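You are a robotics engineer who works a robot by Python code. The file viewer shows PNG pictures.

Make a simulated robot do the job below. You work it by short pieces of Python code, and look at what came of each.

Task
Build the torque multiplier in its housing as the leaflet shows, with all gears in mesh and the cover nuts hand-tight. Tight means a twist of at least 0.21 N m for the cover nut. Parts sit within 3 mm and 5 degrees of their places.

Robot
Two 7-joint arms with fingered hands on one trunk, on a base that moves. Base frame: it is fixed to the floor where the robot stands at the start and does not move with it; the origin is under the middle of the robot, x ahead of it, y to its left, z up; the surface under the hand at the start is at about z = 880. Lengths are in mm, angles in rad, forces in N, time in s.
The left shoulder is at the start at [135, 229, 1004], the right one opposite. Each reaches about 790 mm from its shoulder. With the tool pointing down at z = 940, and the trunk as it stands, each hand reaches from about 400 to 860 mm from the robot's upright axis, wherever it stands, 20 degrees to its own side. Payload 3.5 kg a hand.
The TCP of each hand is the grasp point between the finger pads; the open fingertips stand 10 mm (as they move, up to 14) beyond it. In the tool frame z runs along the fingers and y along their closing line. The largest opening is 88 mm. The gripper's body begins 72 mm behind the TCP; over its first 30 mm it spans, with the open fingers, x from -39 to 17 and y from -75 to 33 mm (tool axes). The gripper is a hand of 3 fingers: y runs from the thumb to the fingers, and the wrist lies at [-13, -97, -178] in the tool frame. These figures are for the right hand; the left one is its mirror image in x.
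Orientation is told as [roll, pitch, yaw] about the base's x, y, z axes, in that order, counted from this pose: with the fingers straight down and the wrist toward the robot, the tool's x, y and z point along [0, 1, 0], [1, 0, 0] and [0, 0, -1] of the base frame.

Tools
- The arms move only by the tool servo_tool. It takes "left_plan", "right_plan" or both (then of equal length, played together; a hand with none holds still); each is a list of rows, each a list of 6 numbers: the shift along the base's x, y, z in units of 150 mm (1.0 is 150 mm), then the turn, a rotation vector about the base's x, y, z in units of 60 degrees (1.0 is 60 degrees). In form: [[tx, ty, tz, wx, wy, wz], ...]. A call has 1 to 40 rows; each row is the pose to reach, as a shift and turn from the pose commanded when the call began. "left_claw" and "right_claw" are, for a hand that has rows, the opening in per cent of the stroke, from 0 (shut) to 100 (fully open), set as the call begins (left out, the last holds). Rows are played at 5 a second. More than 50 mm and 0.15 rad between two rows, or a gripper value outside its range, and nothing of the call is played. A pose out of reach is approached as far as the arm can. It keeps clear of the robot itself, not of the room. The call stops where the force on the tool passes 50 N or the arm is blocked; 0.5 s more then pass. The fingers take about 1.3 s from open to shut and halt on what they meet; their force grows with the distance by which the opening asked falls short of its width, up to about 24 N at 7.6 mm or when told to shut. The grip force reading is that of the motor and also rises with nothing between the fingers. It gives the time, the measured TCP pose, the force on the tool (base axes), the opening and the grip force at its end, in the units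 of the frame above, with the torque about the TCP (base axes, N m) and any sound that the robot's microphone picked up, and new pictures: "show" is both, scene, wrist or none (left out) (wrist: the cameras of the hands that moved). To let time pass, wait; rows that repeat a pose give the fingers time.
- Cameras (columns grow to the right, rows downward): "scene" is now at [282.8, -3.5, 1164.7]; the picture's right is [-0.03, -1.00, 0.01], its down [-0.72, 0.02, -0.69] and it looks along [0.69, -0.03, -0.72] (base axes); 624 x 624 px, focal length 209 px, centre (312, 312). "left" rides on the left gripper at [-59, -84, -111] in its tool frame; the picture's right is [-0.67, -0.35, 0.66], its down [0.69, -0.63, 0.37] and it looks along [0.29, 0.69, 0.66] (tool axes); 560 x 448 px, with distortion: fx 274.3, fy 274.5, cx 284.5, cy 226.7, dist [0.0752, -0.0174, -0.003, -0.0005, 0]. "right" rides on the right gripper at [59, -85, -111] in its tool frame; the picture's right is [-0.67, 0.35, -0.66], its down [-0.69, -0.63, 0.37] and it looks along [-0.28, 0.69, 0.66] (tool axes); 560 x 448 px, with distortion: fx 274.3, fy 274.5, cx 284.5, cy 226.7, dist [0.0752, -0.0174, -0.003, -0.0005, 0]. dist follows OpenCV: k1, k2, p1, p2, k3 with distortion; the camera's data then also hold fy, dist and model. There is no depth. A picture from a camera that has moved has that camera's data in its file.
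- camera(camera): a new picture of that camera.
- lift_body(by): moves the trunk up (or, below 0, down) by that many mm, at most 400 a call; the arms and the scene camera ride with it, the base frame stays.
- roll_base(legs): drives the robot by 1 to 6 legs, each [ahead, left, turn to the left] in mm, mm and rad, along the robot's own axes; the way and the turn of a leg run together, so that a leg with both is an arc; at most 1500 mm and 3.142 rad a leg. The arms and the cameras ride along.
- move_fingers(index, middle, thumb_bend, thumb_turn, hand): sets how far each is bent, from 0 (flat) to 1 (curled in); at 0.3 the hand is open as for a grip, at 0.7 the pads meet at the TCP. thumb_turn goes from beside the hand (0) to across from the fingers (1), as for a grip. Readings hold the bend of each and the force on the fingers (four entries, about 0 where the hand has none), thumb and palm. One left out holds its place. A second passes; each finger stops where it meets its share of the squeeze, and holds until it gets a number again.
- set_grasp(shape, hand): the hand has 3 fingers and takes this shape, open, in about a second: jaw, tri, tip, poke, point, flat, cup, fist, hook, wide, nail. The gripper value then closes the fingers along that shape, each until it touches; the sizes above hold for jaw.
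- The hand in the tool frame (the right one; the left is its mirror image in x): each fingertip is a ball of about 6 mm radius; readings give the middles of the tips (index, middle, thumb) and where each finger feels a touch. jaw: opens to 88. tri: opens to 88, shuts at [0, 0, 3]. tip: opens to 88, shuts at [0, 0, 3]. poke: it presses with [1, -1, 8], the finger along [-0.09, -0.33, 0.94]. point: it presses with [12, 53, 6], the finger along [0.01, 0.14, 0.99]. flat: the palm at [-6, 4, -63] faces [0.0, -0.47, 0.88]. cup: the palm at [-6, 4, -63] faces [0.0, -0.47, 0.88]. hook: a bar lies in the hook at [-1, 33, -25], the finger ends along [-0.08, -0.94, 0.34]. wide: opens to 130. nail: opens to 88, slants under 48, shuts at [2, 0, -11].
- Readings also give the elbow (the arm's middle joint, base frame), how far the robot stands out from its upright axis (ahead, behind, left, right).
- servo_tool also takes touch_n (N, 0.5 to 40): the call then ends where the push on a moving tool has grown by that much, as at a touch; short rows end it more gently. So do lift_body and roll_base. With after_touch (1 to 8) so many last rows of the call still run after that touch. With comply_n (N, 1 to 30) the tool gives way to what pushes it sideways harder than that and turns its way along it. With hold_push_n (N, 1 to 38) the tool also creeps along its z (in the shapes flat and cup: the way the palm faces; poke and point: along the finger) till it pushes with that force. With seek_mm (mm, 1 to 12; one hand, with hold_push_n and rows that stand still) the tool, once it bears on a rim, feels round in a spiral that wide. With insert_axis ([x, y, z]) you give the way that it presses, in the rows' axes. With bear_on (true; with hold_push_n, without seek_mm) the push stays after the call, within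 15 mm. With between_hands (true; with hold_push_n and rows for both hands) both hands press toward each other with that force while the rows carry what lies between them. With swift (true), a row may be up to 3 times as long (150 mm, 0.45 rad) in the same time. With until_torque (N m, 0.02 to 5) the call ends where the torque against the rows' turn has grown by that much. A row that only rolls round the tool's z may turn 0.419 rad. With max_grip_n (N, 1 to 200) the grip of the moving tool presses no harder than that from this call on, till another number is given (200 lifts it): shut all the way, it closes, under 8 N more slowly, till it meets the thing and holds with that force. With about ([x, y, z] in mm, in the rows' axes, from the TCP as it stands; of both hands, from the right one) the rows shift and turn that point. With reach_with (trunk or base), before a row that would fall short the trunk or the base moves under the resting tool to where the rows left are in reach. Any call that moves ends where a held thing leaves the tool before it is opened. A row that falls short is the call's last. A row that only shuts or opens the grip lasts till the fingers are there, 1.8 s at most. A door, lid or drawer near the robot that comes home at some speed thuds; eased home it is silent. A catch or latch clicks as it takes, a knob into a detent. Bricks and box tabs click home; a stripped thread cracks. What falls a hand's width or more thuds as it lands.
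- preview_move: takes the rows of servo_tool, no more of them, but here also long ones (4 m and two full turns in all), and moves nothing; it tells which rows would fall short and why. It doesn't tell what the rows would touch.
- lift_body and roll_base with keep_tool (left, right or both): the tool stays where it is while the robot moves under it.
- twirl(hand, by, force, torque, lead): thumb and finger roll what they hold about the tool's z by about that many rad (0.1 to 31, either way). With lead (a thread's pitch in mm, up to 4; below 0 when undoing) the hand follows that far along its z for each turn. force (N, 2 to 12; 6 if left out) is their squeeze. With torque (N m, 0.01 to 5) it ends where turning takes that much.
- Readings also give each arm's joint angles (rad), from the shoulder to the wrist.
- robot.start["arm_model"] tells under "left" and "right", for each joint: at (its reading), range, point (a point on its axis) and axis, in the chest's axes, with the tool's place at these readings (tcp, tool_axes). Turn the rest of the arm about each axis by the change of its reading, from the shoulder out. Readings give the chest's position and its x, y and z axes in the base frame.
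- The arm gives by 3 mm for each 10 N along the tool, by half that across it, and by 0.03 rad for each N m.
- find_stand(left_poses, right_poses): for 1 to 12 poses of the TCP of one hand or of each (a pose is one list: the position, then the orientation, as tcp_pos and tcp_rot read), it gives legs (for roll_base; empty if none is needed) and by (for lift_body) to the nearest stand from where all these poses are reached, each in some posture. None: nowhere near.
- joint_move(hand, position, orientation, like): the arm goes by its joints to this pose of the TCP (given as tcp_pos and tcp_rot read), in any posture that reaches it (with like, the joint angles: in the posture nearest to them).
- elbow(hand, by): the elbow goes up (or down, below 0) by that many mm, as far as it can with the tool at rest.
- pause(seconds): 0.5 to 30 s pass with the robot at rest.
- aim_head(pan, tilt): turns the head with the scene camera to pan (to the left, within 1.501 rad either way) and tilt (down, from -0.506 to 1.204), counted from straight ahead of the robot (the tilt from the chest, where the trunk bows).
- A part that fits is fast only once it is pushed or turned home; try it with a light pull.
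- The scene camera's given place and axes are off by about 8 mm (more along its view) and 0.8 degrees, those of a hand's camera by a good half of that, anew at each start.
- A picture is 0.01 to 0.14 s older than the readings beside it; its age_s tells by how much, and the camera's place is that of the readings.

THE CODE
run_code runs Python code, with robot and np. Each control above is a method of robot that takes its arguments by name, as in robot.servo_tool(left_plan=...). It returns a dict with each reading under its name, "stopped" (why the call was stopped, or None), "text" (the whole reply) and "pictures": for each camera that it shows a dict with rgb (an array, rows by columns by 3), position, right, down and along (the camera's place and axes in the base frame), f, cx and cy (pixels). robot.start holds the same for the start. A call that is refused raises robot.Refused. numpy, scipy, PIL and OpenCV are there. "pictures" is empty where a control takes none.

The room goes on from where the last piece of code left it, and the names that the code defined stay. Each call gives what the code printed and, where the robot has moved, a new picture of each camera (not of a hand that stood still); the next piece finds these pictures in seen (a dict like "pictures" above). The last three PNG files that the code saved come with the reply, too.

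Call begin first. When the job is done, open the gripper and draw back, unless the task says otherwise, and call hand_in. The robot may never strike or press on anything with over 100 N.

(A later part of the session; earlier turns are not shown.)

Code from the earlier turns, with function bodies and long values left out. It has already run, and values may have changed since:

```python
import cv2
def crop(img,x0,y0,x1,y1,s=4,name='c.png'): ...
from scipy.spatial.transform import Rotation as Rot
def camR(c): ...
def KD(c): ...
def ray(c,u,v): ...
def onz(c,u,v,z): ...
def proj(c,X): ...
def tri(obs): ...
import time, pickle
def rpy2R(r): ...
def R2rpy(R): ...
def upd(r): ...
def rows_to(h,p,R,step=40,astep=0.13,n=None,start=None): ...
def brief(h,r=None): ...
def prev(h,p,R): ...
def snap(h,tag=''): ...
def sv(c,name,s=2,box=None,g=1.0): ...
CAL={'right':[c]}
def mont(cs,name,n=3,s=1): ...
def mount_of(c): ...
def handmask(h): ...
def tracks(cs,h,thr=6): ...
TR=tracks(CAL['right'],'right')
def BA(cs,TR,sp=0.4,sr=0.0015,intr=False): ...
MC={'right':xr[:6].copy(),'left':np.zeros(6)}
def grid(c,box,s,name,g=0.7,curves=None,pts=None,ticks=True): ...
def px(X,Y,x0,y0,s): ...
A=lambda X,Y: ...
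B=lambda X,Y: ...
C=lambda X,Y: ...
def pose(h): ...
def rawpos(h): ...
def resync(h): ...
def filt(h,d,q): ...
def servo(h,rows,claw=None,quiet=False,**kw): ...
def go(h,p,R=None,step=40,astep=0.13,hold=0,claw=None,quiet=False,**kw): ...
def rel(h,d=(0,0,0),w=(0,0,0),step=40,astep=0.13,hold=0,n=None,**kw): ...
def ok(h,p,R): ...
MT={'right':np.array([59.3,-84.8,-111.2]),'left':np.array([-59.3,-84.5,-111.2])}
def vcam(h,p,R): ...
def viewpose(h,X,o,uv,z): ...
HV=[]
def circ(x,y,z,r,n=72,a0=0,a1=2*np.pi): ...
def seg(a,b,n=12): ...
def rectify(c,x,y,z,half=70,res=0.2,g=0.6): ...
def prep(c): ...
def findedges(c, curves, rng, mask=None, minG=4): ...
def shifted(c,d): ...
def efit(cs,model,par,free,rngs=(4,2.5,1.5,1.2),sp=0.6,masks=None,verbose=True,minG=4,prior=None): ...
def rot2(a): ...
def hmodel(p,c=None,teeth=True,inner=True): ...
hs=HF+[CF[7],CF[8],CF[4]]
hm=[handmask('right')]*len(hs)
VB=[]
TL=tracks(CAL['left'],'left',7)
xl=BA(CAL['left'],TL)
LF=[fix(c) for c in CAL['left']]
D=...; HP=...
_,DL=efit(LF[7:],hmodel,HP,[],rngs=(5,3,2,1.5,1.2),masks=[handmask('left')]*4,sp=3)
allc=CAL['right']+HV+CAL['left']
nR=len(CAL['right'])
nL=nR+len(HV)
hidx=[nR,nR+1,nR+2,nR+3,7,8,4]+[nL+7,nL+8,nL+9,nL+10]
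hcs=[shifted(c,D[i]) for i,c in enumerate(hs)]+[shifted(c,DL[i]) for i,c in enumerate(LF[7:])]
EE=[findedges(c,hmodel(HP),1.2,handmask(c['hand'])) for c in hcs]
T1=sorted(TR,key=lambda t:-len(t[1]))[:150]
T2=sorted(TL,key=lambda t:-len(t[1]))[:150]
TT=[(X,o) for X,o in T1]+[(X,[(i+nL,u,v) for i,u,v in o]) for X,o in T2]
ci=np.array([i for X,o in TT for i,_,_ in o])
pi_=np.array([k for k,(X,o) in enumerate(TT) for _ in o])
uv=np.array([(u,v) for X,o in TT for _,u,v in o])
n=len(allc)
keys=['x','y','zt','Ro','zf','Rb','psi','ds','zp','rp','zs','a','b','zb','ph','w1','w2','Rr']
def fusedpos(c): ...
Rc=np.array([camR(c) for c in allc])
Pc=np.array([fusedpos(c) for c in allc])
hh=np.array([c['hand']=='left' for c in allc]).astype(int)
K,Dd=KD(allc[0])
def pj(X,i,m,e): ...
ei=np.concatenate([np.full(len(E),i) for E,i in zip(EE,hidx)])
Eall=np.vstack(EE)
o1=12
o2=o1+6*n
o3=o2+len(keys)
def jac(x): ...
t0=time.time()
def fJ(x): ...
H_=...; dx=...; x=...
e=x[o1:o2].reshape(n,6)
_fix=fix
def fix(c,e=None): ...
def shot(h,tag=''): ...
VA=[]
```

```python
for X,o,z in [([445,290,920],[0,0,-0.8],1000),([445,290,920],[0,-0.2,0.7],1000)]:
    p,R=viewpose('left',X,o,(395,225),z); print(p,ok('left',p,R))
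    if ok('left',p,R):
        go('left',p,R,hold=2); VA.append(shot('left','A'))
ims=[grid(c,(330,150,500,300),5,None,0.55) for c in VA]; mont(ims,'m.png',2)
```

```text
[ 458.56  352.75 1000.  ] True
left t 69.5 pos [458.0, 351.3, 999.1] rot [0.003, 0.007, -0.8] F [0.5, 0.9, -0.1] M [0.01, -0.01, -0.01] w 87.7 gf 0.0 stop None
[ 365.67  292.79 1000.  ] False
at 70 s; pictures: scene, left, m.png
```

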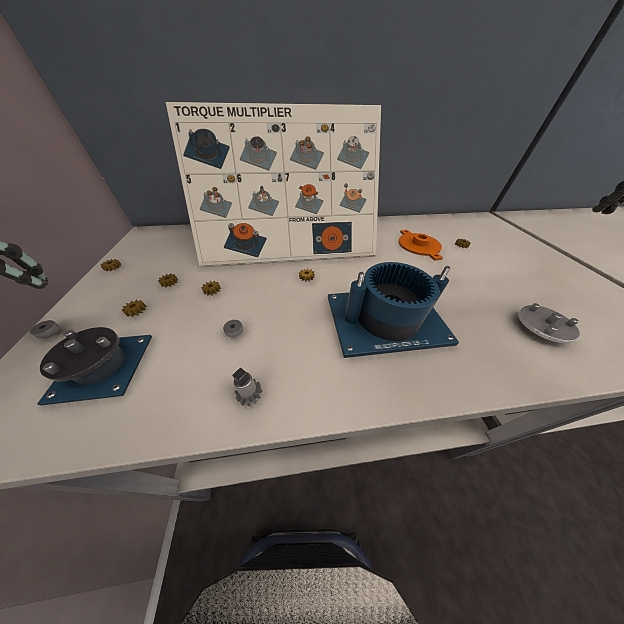

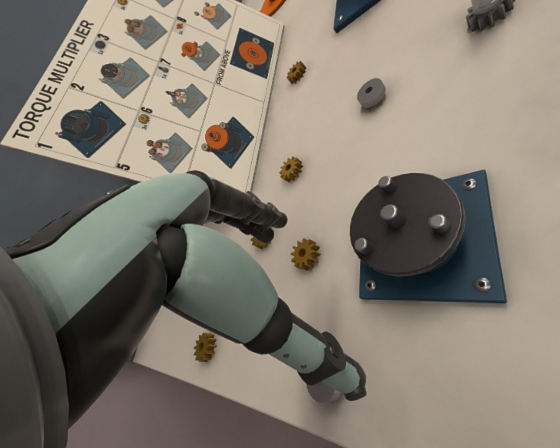

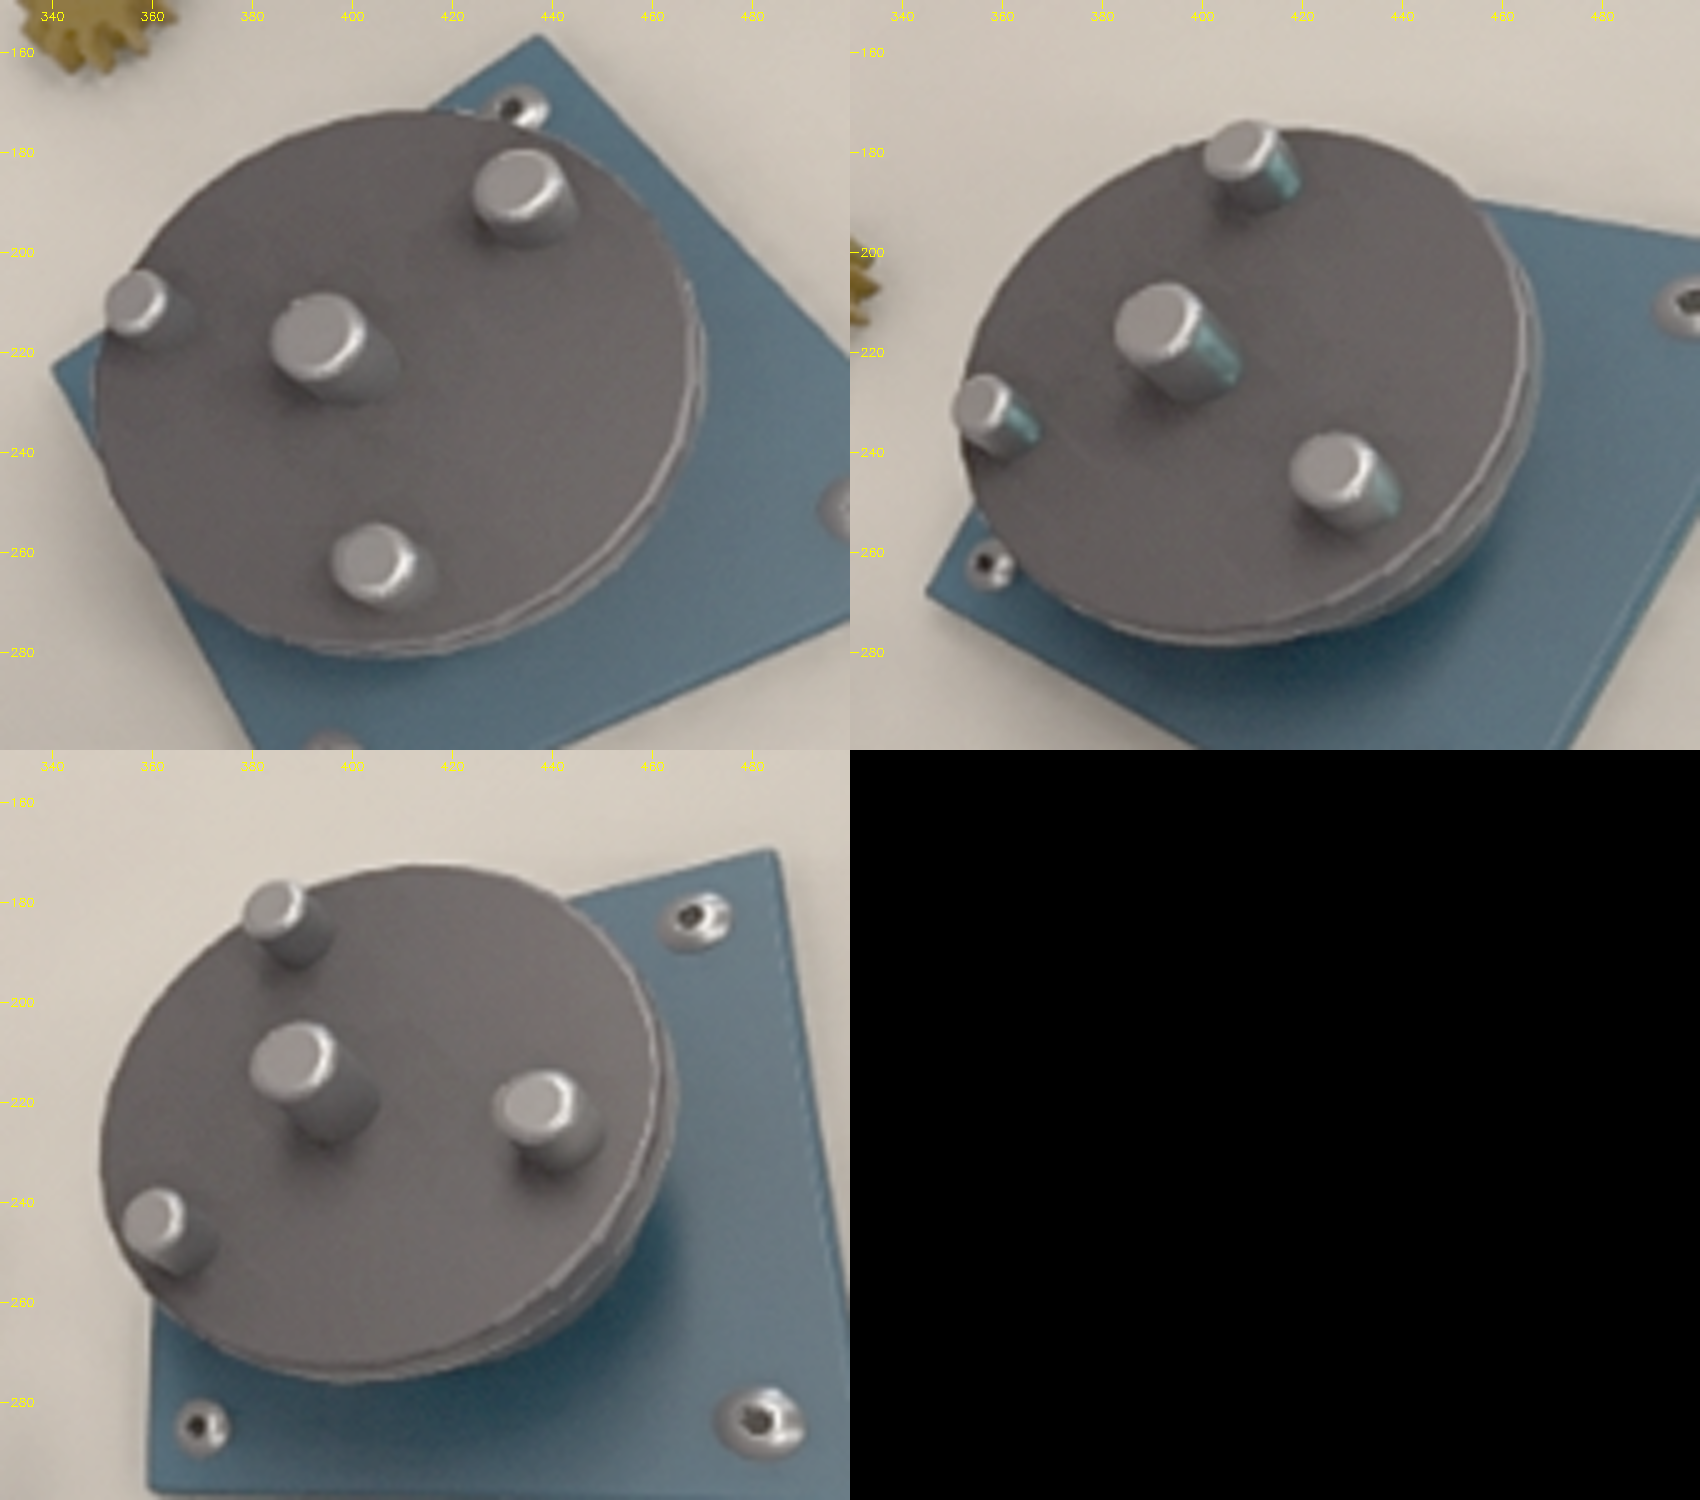

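```python
a=lambda X,Y:(VA[0],*px(X,Y,330,150,5)); b=lambda X,Y:(VA[1],*px(X-850,Y,330,150,5)); c_=lambda X,Y:(VA[2],*px(X,Y-750,330,150,5))
pts={}
for n_,o in dict(post=[a(313,335),b(1153,322),c_(288,1058)],p1=[a(515,185),b(1236,150),c_(270,907)],p2=[a(131,301),b(976,403),c_(150,1218)],p3=[a(368,560),b(1325,468),c_(531,1104)]).items():
    X,res=tri(o); pts[n_]=X; print(n_,X,np.round(res,2).tolist())
for k in('p1','p2','p3'): d=pts[k]-pts['post']; print(np.hypot(*d[:2]),np.degrees(np.arctan2(d[1],d[0])))
def facing(c,x,y):
    d=np.array(c['position'])[:2]-[x,y]; return np.arctan2(d[1],d[0])
def cylsil(c,x,y,z0,z1,r,n=5):
    a=facing(c,x,y); D_=np.hypot(c['position'][0]-x,c['position'][1]-y); b=np.arccos(min(0.99,r/D_))
    return [seg([x+r*np.cos(a+s*b),y+r*np.sin(a+s*b),z0],[x+r*np.cos(a+s*b),y+r*np.sin(a+s*b),z1],n) for s in(1,-1)]
def cmodel(p,c):
    x,y,z=p['x'],p['y'],p['z']; a=facing(c,x,y); cu=[]
    cu.append(circ(x,y,z,p['Rd'],50,a+1.4,a+2*np.pi-1.4))
    cu.append(circ(x,y,z-p['t'],p['Rd'],30,a-1.0,a+1.0))
    def pin(x,y,h,r):
        a=facing(c,x,y)
        return [circ(x,y,z+h,r-p['ch'],16),circ(x,y,z,r,8,a-1.3,a+1.3)]+cylsil(c,x,y,z+1,z+h-2,r,3)
    cu+=pin(x,y,p['hc'],p['rc'])
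    for k in range(3):
        t=p['th']+k*2*np.pi/3; cu+=pin(x+p['Rp']*np.cos(t),y+p['Rp']*np.sin(t),p['hp'],p['rpin'])
    if p.get('tx',0)!=0 or p.get('ty',0)!=0:
        o=np.array([x,y,z]); Rt=Rot.from_rotvec([p['tx'],p['ty'],0]).as_matrix(); cu=[(q-o)@Rt.T+o for q in cu]
    return cu
d=pts['p1']-pts['post']
CA=dict(x=pts['post'][0],y=pts['post'][1],z=pts['post'][2]-15,Rd=41,t=4,hc=15,rc=6,hp=10,rpin=5,ch=1,Rp=30,th=np.arctan2(d[1],d[0]))
CA,D=efit(VA,cmodel,CA,['x','y','z','Rd','t','hc','rc','hp','rpin','th','ch'],rngs=(4,3,2,1.5,1.2))
mont([grid(shifted(c,D[i]),(330,150,500,300),5,None,0.55,cmodel(CA,c)) for i,c in enumerate(VA)],'m.png',2)
```

```text
post [442.15 288.13 940.38] [[-0.14, 0.47], [0.58, -0.4], [-0.67, 0.27]]
p1 [450.95 259.17 934.31] [[-0.36, 0.46], [0.88, -0.41], [-0.75, 0.26]]
p2 [462.67 309.79 935.56] [[-0.05, 0.46], [0.55, -0.21], [-0.79, 0.11]]
p3 [413.05 295.32 935.32] [[-0.29, 0.34], [0.95, -0.16], [-0.97, 0.16]]
30.26870641410044 -73.090113859392
29.84155282606409 46.5362948157497
29.974782854127685 166.12328234218958
{'x': 441.867, 'y': 287.981, 'z': 923.51, 'Rd': 39.738, 't': 7.395, 'hc': 17.089, 'rc': 5.641, 'hp': 11.879, 'rpin': 4.613, 'th': -1.283, 'ch': -0.196} med 0.192 n [203, 209, 206]
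[[-0.08, 0.4, -0.36], [-0.16, -0.41, 0.05], [0.38, 0.0, 0.97]]
at 70 s; pictures: m.png
```

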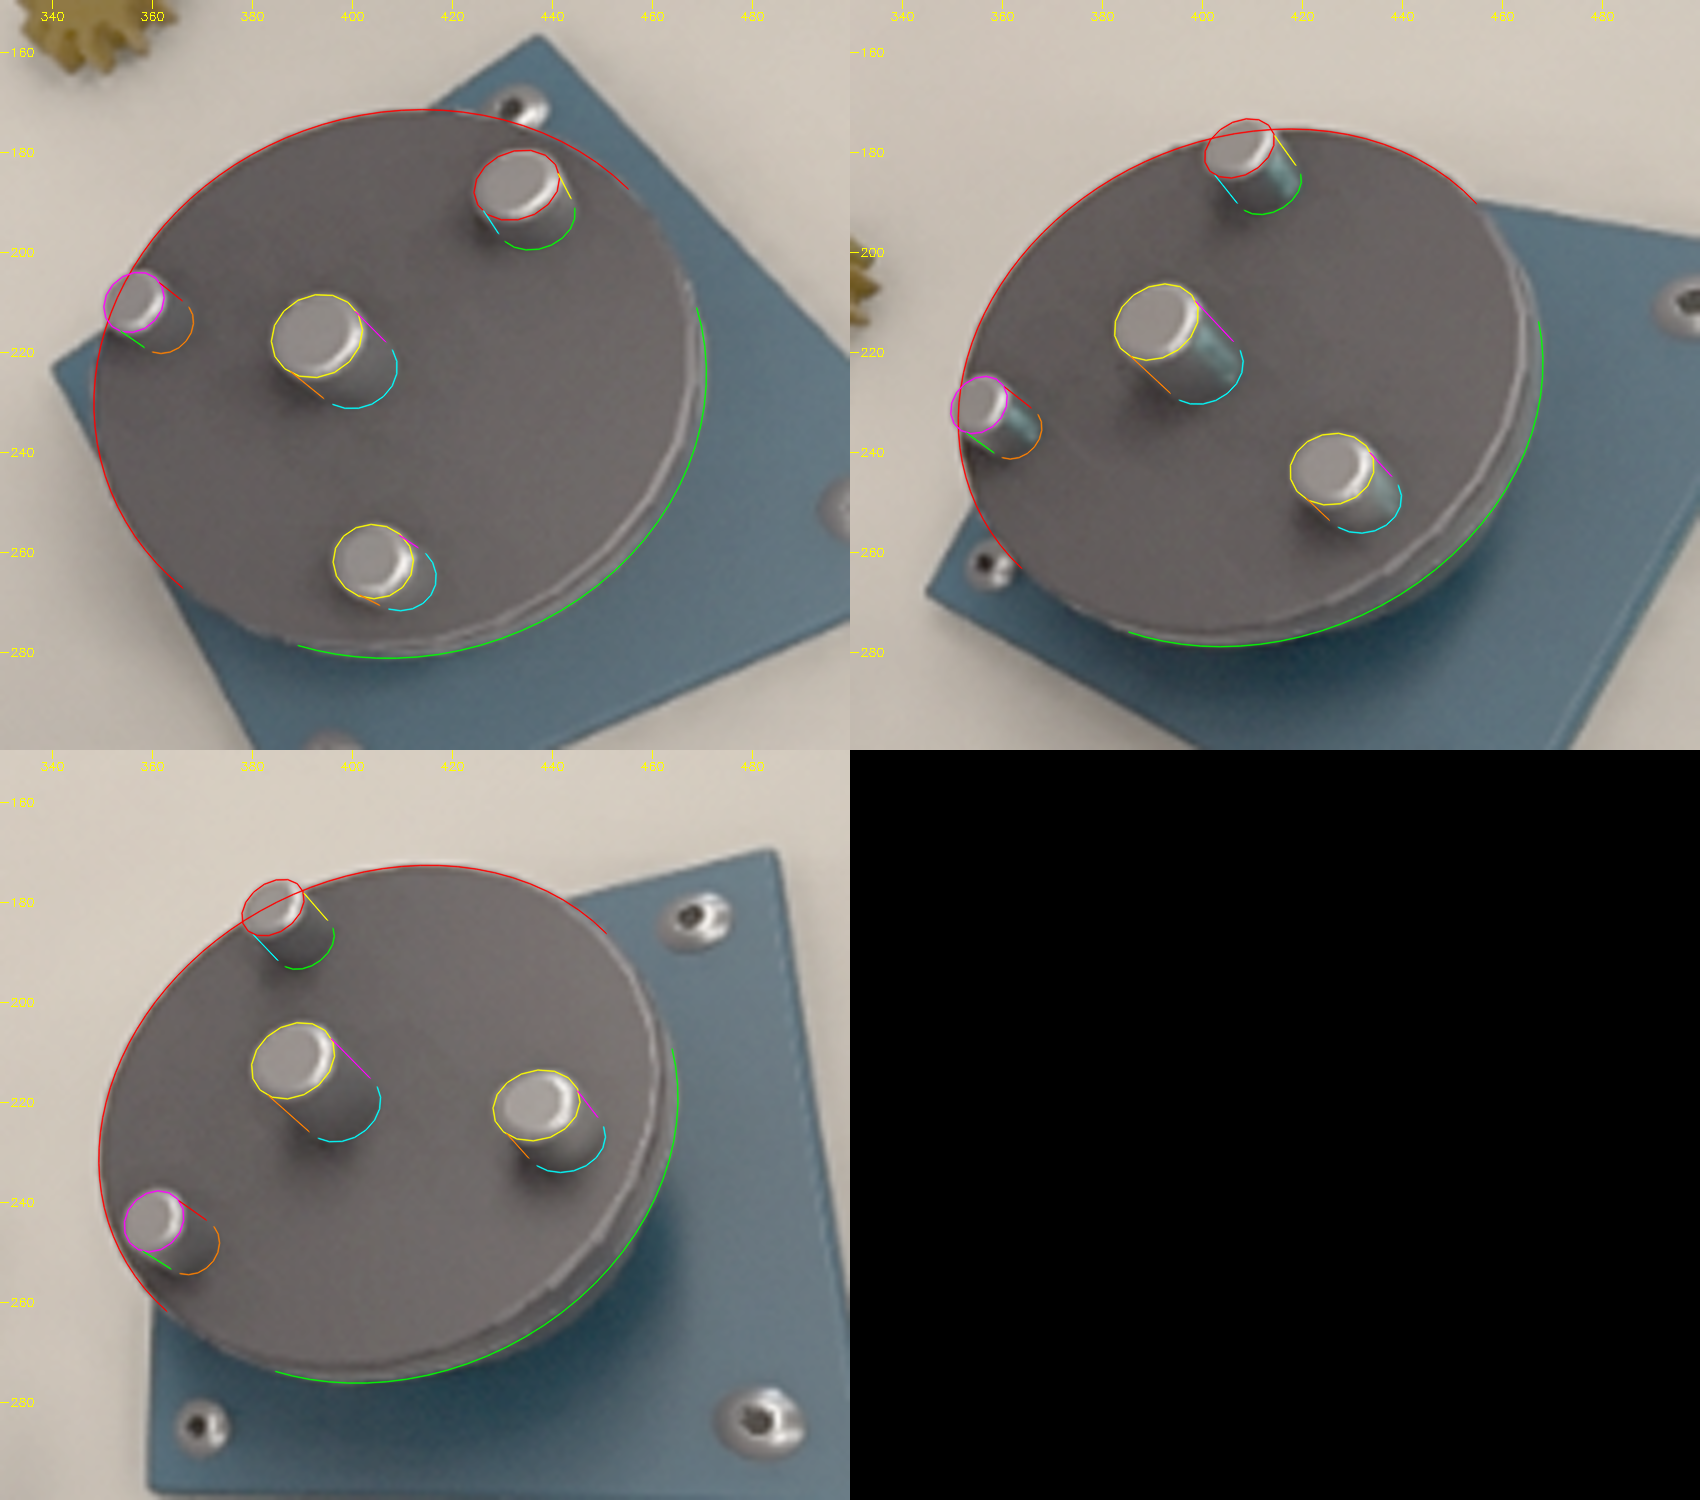

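```python
G={}
for n_,o in dict(g1=[(VA[0],245,131),(VA[2],205,347)],g2=[(VA[0],344,80),(VA[1],292,171)],g3=[(VA[0],446,15),(VA[1],346,109),(VA[2],290,167)],g4=[(VA[0],349,145),(VA[1],319,207),(VA[2],304,253)],g5=[(VA[2],295,70),(LF[10],306,195)],nut2=[(VA[1],472,42),(VA[2],368,90)]).items():
    X,res=tri(o); G[n_]=X; print(n_,X,np.round(res,1).tolist())
go('left',[520,340,1000],[0,0,-0.5])
r=upd(robot.set_grasp(shape='tip',hand='left')); print(r['left_fingertips'],r['left_bend'],r['left_gripper_width'])
VG=[]
for o,z in [([0,0,-0.8],940),([0,0,0.3],940)]:
    p,R=viewpose('left',G['g4'],o,(345,265),z); print(p,ok('left',p,R))
    go('left',[p[0],p[1],975],R); go('left',p,R,hold=2); VG.append(shot('left','g')); rel('left',[0,0,40],quiet=True)
mont(VG,'m.png',2,1.5)
```

```text
g1 [704.51 432.96 879.11] [[0.7, 0.8], [-1.2, -0.1]]
g2 [643.57 278.41 885.86] [[-0.1, -0.0], [0.1, 0.0]]
g3 [611.09 182.47 891.39] [[1.3, 2.4], [-0.1, -0.2], [-1.5, -0.2]]
g4 [558.97 302.88 886.48] [[0.3, 1.1], [0.7, -0.2], [-1.5, -0.1]]
g5 [656.39 -12.39 889.53] [[-0.7, -0.0], [0.5, 0.7]]
nut2 [504.84 110.15 894.88] [[0.2, 0.2], [-0.2, -0.1]]
left t 70.5 pos [521.6, 341.1, 998.3] rot [-0.003, -0.005, -0.498] F [-0.5, 0.6, -0.7] M [-0.01, 0.01, -0.03] w 87.7 gf 0.1 stop None
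[[-2.2, 49.6, 1.5], [8.1, -3.5, -37.8], [-0.3, -49.3, 1.0]] [0.3, 0.92, 0.33, 0.97] 87.7
[552.14 325.76 940.  ] True
left t 72.5 pos [551.7, 326.2, 976.2] rot [0.001, 0.007, -0.804] F [0.7, 0.0, 0.4] M [-0.03, -0.01, -0.03] w 87.8 gf 0.0 stop None
left t 73.2 pos [549.7, 325.3, 939.9] rot [0.0, -0.003, -0.802] F [0.8, -0.1, 0.2] M [0.02, 0.03, 0.01] w 87.8 gf 0.1 stop None
[535.48 307.17 940.  ] True
left t 76.2 pos [535.1, 306.4, 976.5] rot [0.001, -0.005, 0.308] F [1.1, -0.1, 0.2] M [-0.01, 0.0, 0.03] w 87.8 gf 0.0 stop None
left t 77.1 pos [535.2, 306.2, 939.4] rot [-0.004, 0.004, 0.293] F [-0.4, -0.6, -0.1] M [0.02, 0.0, 0.0] w 87.8 gf 0.0 stop None
at 78 s; pictures: scene, left, m.png
```

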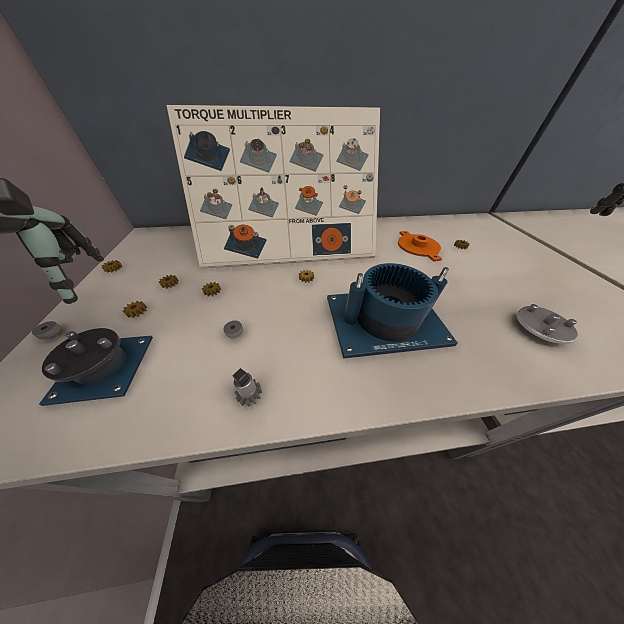

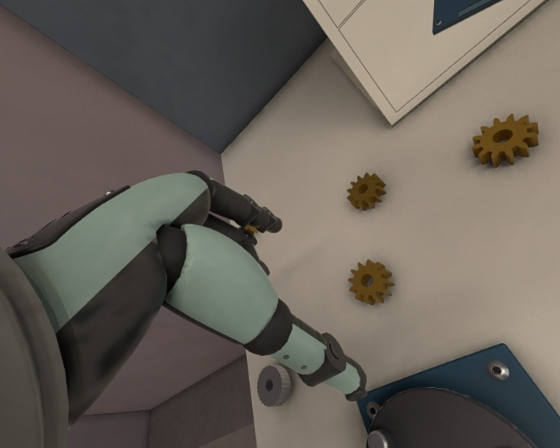

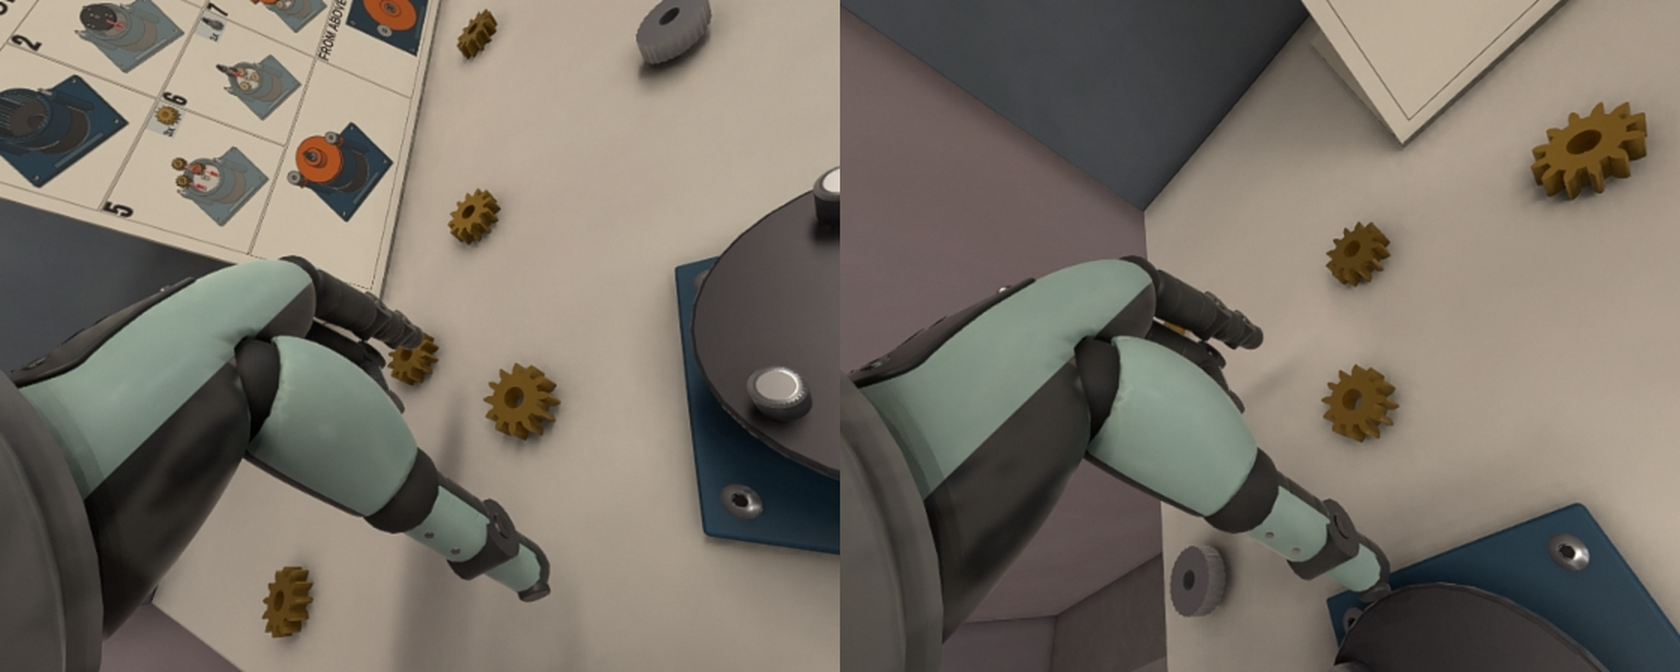

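```python
ims=[grid(c,(315,235,385,305),10,None,0.6) for c in VG]+[rectify(c,559,303,890,24.5,0.07) for c in VG]
mont([i[:700,:700] for i in ims],'m.png',2)
grid(VG[1],(450,50,550,150),9,'a.png',0.6)
print(tri([(VG[0],342,265),(VG[1],340,266)]))
```

```text
(array([557.25, 303.74, 891.93]), [array([0.02, 0.  ]), array([-0.01, -0.02])])
at 78 s; pictures: m.png, a.png
```

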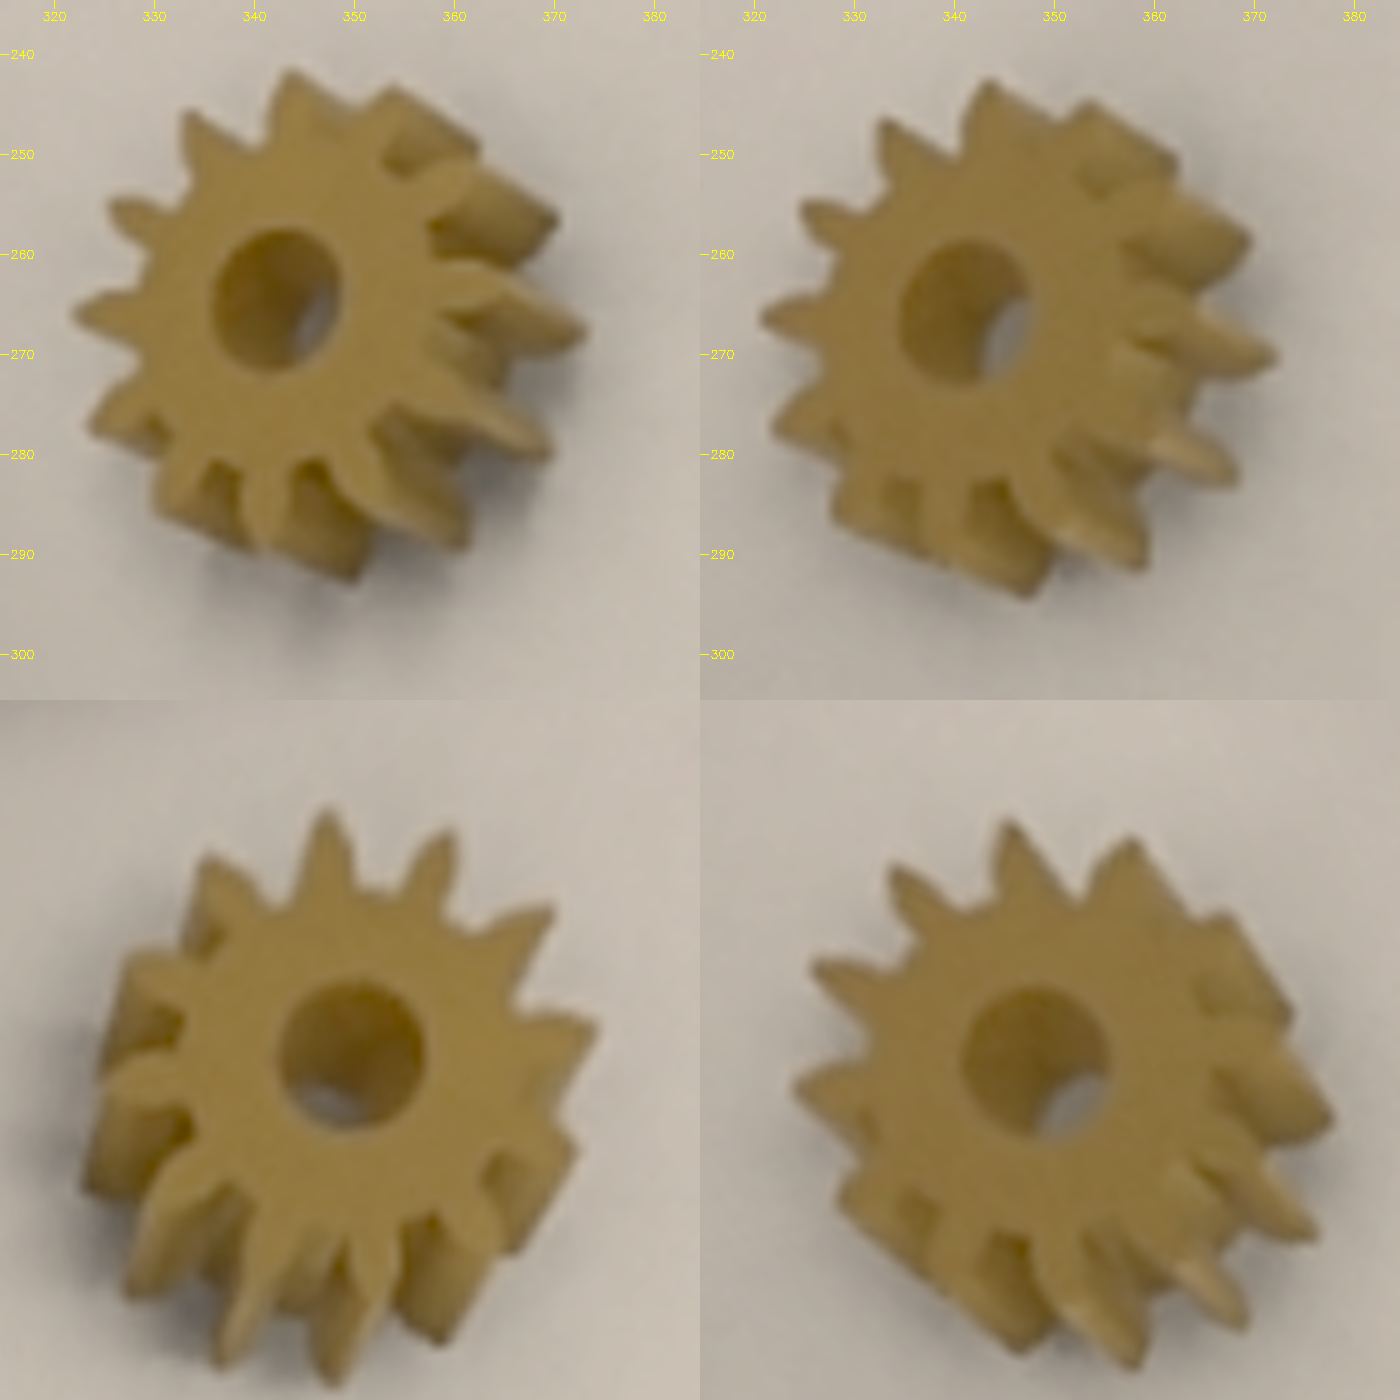

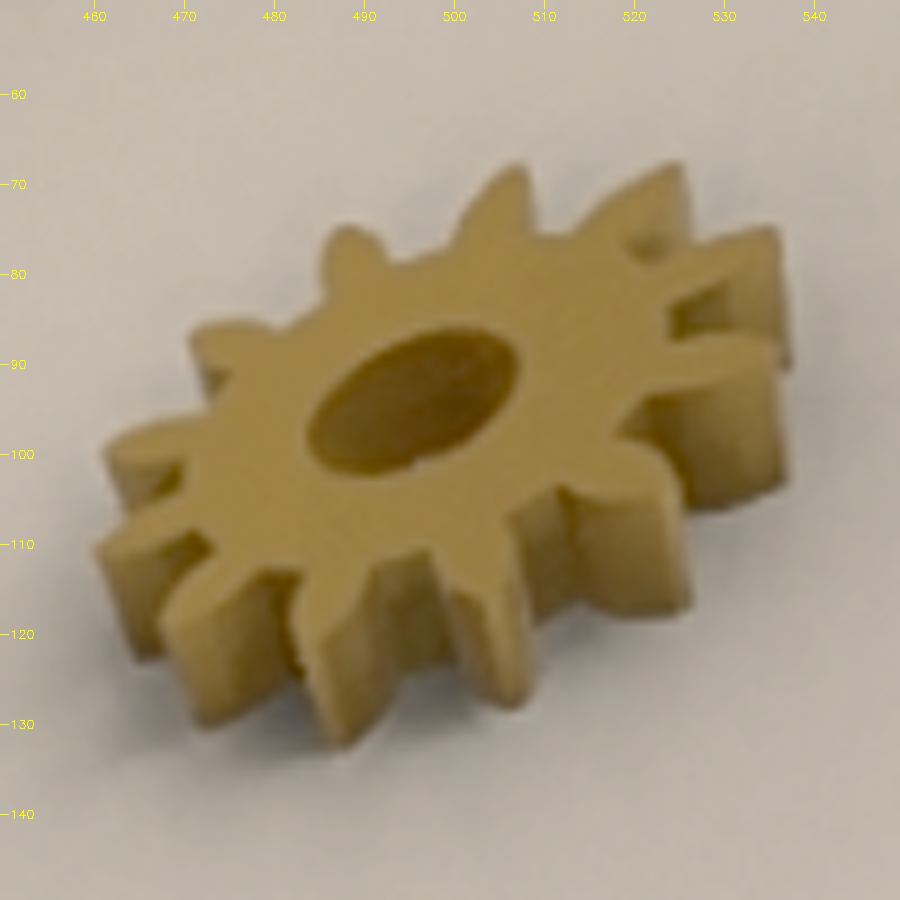

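```python
go('left',[500,200,1080],[0,0,-0.5])
for yaw in(-1.5,-1.3,-1.1,-0.9):
    print(yaw,prev('left',[440,60,1110],[0,0,yaw]).split('\n')[0][:150])
```

```text
left t 79.7 pos [503.1, 201.0, 1079.8] rot [0.001, -0.002, -0.498] F [-0.1, -0.2, -0.1] M [0.01, -0.01, 0.03] w 87.8 gf 0.0 stop None
-1.5 every row is in reach
-1.3 every row is in reach
-1.1 every row is in reach
-0.9 every row is in reach
at 80 s; pictures: scene, left
```

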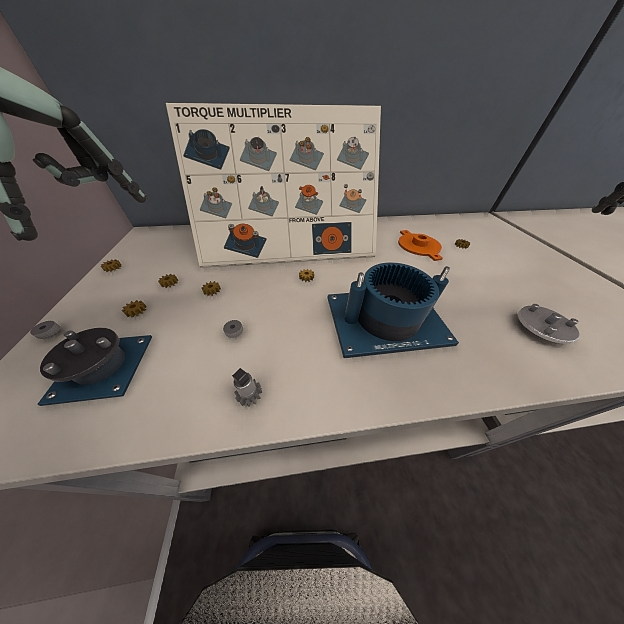

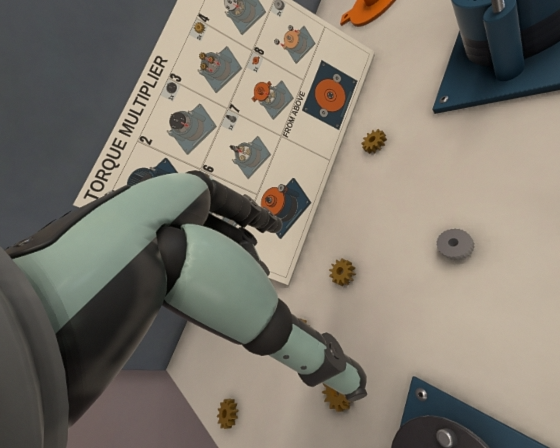

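```python
go('left',[445,10,1110],[0,0,-1.5],hold=1)
def claw(h,w,n=4,**kw):
    return servo(h,[np.zeros(6)]*n,claw=np.clip(w/88*100,0,100),quiet=True,**kw)
def planeview(c,o,ex,ey,x0,x1,y0,y1,res=0.25,g=0.6):
    xs=np.arange(x0,x1,res);ys=np.arange(y0,y1,res);XX,YY=np.meshgrid(xs,ys)
    uv=proj(c,o+XX.reshape(-1,1)*ex+YY.reshape(-1,1)*ey).reshape(*XX.shape,2).astype(np.float32)
    im=cv2.remap(c['rgb'],uv[...,0],uv[...,1],cv2.INTER_CUBIC); im=(255*(im/255.)**g).astype(np.uint8)
    for x in range(int(np.ceil(x0/10))*10,int(x1),10): cv2.line(im,(int((x-x0)/res),0),(int((x-x0)/res),im.shape[0]),(255,255,0) if x==0 else (120,120,60),1)
    for y in range(int(np.ceil(y0/10))*10,int(y1),10): cv2.line(im,(0,int((y-y0)/res)),(im.shape[1],int((y-y0)/res)),(255,255,0) if y==0 else (120,120,60),1)
    return im
ims=[];ims2=[]
for sh,ws in(('tip',(42,32,11)),('nail',(32,)),('tri',(26,11))):
    upd(robot.set_grasp(shape=sh,hand='left'))
    for w in ws:
        r=claw('left',w,7); print(sh,w,r['left_fingertips'],r['left_bend'],r['left_gripper_width'])
        s=snap('scene'); p,R=pose('left'); ims.append(planeview(s,p,R[:,1],R[:,2],-70,70,-90,25)); ims2.append(shot('left'))
mont(ims,'m.png'); mont(ims2,'m2.png')
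```

```text
left t 82.7 pos [445.5, 10.6, 1109.1] rot [-0.002, -0.001, -1.492] F [0.8, 0.4, -0.6] M [0.02, 0.01, -0.04] w 87.8 gf 0.0 stop None
tip 42 [[0.0, 26.6, 3.0], [6.8, -3.0, -39.2], [0.0, -27.4, 3.2]] [0.51, 0.93, 0.51, 1.0] 41.6
tip 32 [[0.0, 21.2, 3.0], [7.6, -3.1, -39.9], [0.1, -23.4, 1.7]] [0.56, 0.93, 0.55, 1.0] 32.3
tip 11 [[-1.3, 11.4, 3.6], [8.3, -2.5, -40.4], [1.0, -12.8, 2.7]] [0.65, 0.93, 0.67, 1.0] 8.2
nail 32 [[-1.5, 22.0, -11.4], [8.3, -2.5, -40.4], [-1.0, -22.2, -11.7]] [0.66, 0.93, 0.45, 1.0] 31.9
tri 26 [[-6.6, 18.6, 3.8], [7.3, 18.7, 3.6], [0.4, -19.1, 3.1]] [0.58, 0.58, 0.6, 1.0] 24.9
tri 11 [[-6.9, 12.3, 2.9], [7.0, 10.6, 4.1], [-0.7, -11.7, 2.2]] [0.65, 0.65, 0.64, 1.0] 11.4
at 100 s; pictures: scene, left, m.png, m2.png
```

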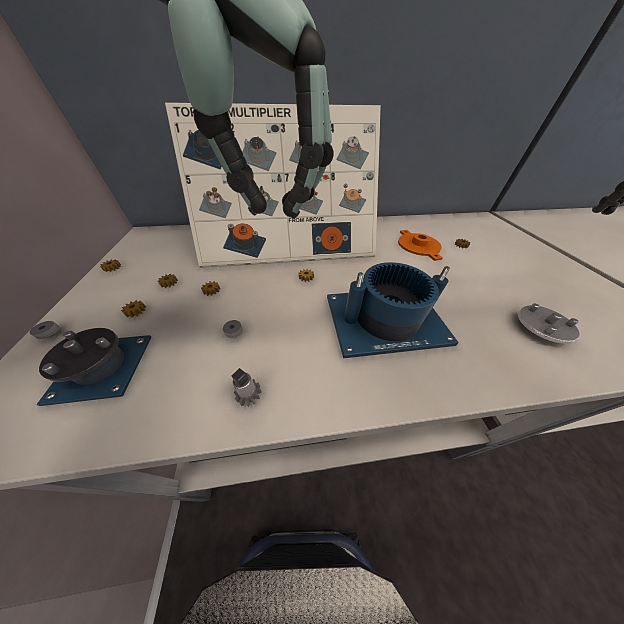

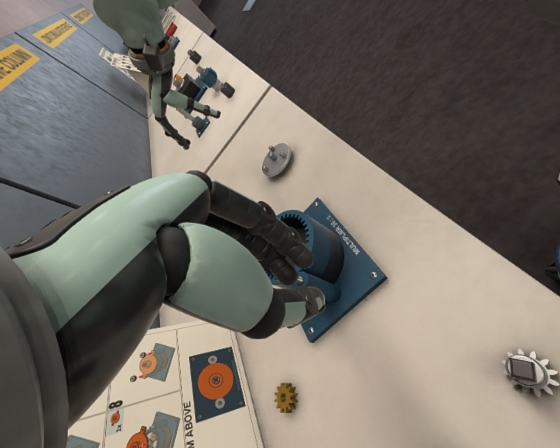

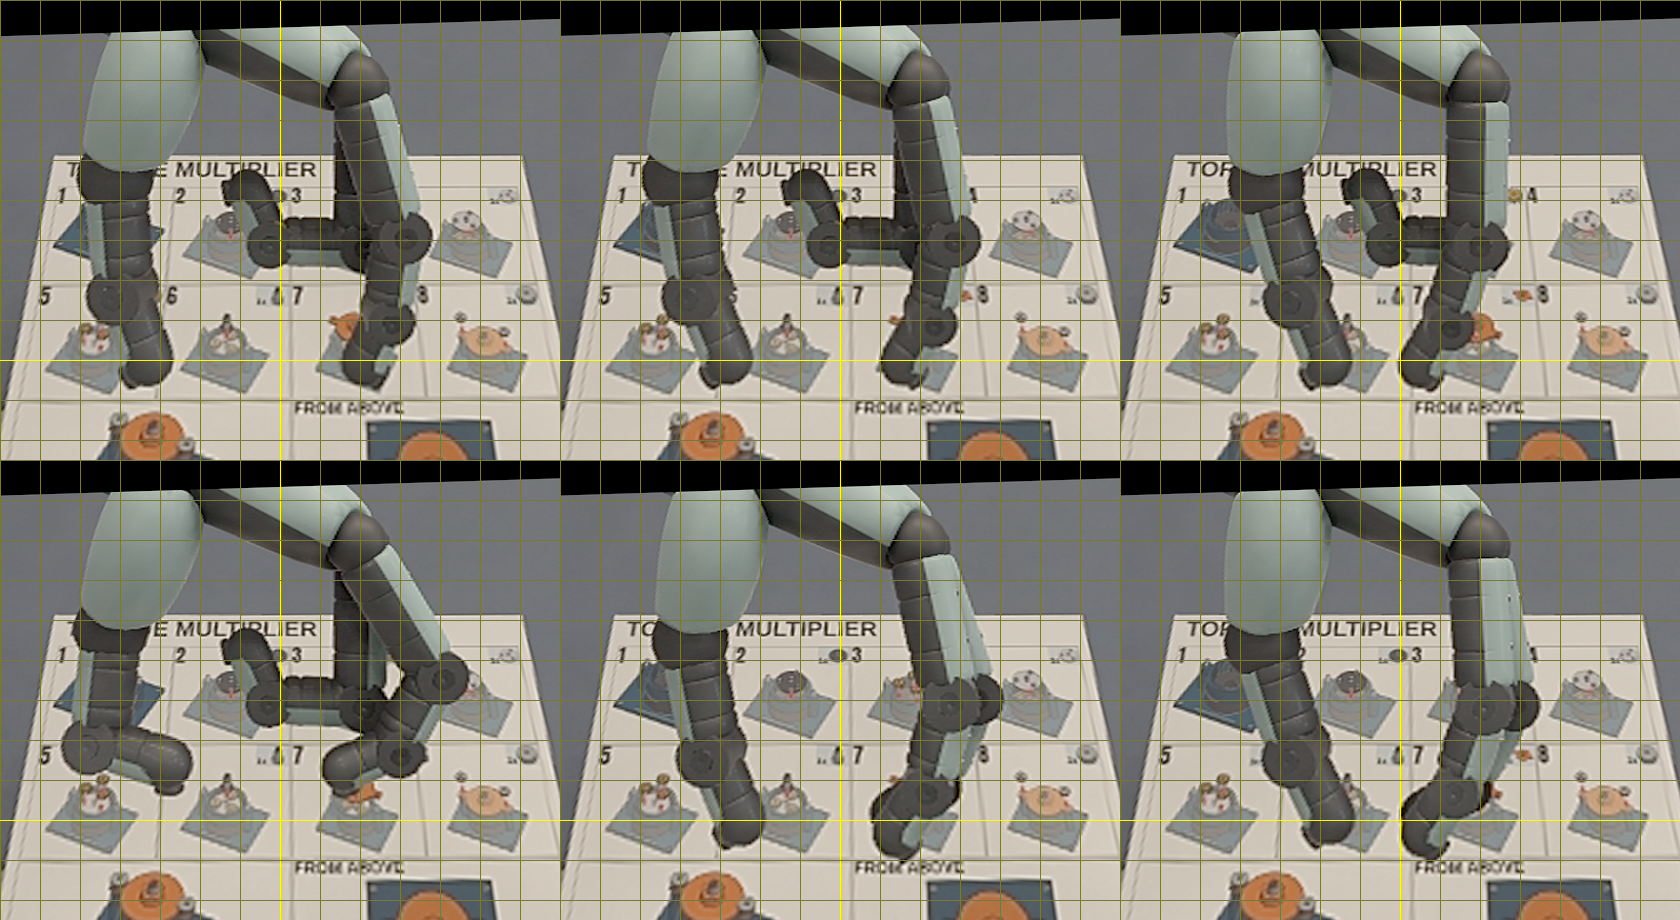

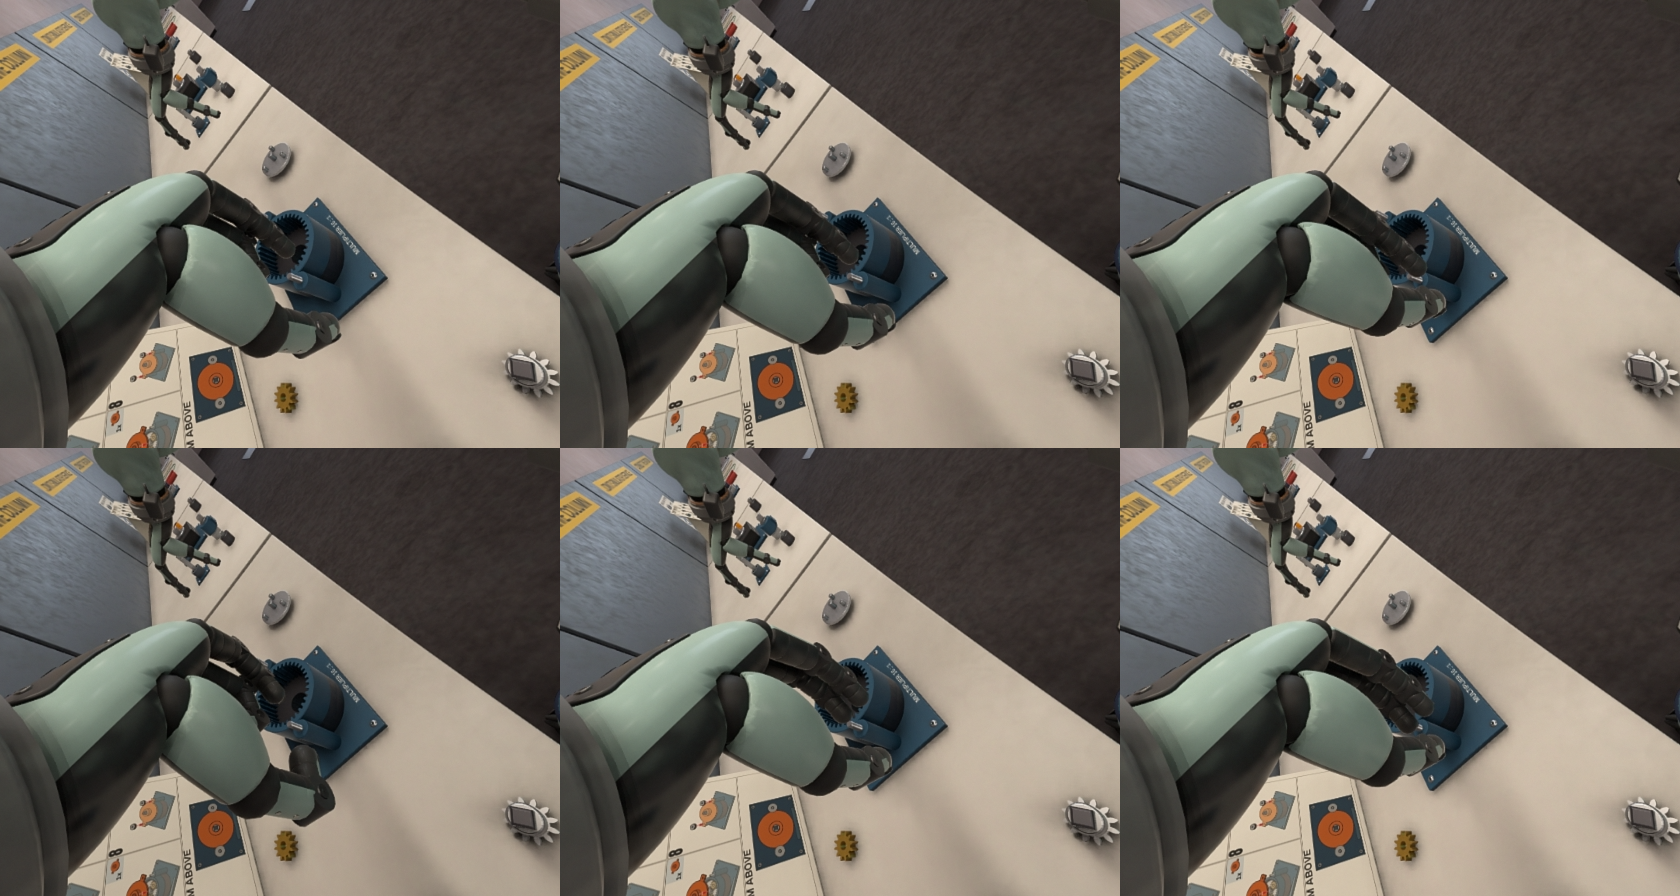

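```python
go('left',[480,0,1060],[0,0,-0.5])
HC=np.array([HP['x'],HP['y']])
for ps in(-103.5,-93.5,-83.5,-73.5,-63.5,-30,0,16.5,26.5,36.5,46.5,56.5,66.5):
    al=np.radians(ps-90); p=np.r_[HC+14.6*np.array([np.cos(al),np.sin(al)]),948]
    print(ps,prev('left',p,[0,0,np.radians(ps)]).split('\n')[0][:170])
for ps in(-43.5,-28.5,-13.5,1.5,16.5):
    print('pick',ps,prev('left',[442,288,935],[0,0,np.radians(ps)]).split('\n')[0][:170])
```

```text
left t 102.0 pos [480.2, -1.5, 1060.2] rot [0.006, -0.002, -0.501] F [0.5, 0.3, -0.7] M [-0.01, -0.02, 0.01] w 11.4 gf 0.0 stop None
-103.5 every row is in reach
-93.5 every row is in reach
-83.5 every row is in reach
-73.5 every row is in reach
-63.5 every row is in reach
-30 every row is in reach
0 every row is in reach
16.5 every row is in reach
26.5 left hand would fall short: row 8 (row 8: the arm would meet the robot's body; short by 12.0 mm and 0.052 rad; the last pose is in reach with the trunk moved by 100.0 mm;
36.5 left hand would fall short: row 9 (row 9: the arm would meet the robot's body; short by 23.0 mm and 0.122 rad; no clear posture reaches the last pose from here; it does w
46.5 left hand would fall short: row 10, 11 (row 10: the arm would meet the robot's body; short by 13.0 mm and 0.087 rad; no clear posture reaches the last pose from here; it 
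56.5 left hand would fall short: row 10, 11, 12 (row 10: the arm would meet the robot's body; short by 5.0 mm and 0.035 rad; no clear posture reaches the last pose from here; 
66.5 left hand would fall short: row 11, 12, 13 (row 11: the arm would meet the robot's body; short by 16.0 mm and 0.122 rad; no clear posture reaches the last pose from here;
pick -43.5 every row is in reach
pick -28.5 every row is in reach
pick -13.5 every row is in reach
pick 1.5 every row is in reach
pick 16.5 every row is in reach
at 102 s; pictures: scene, left
```

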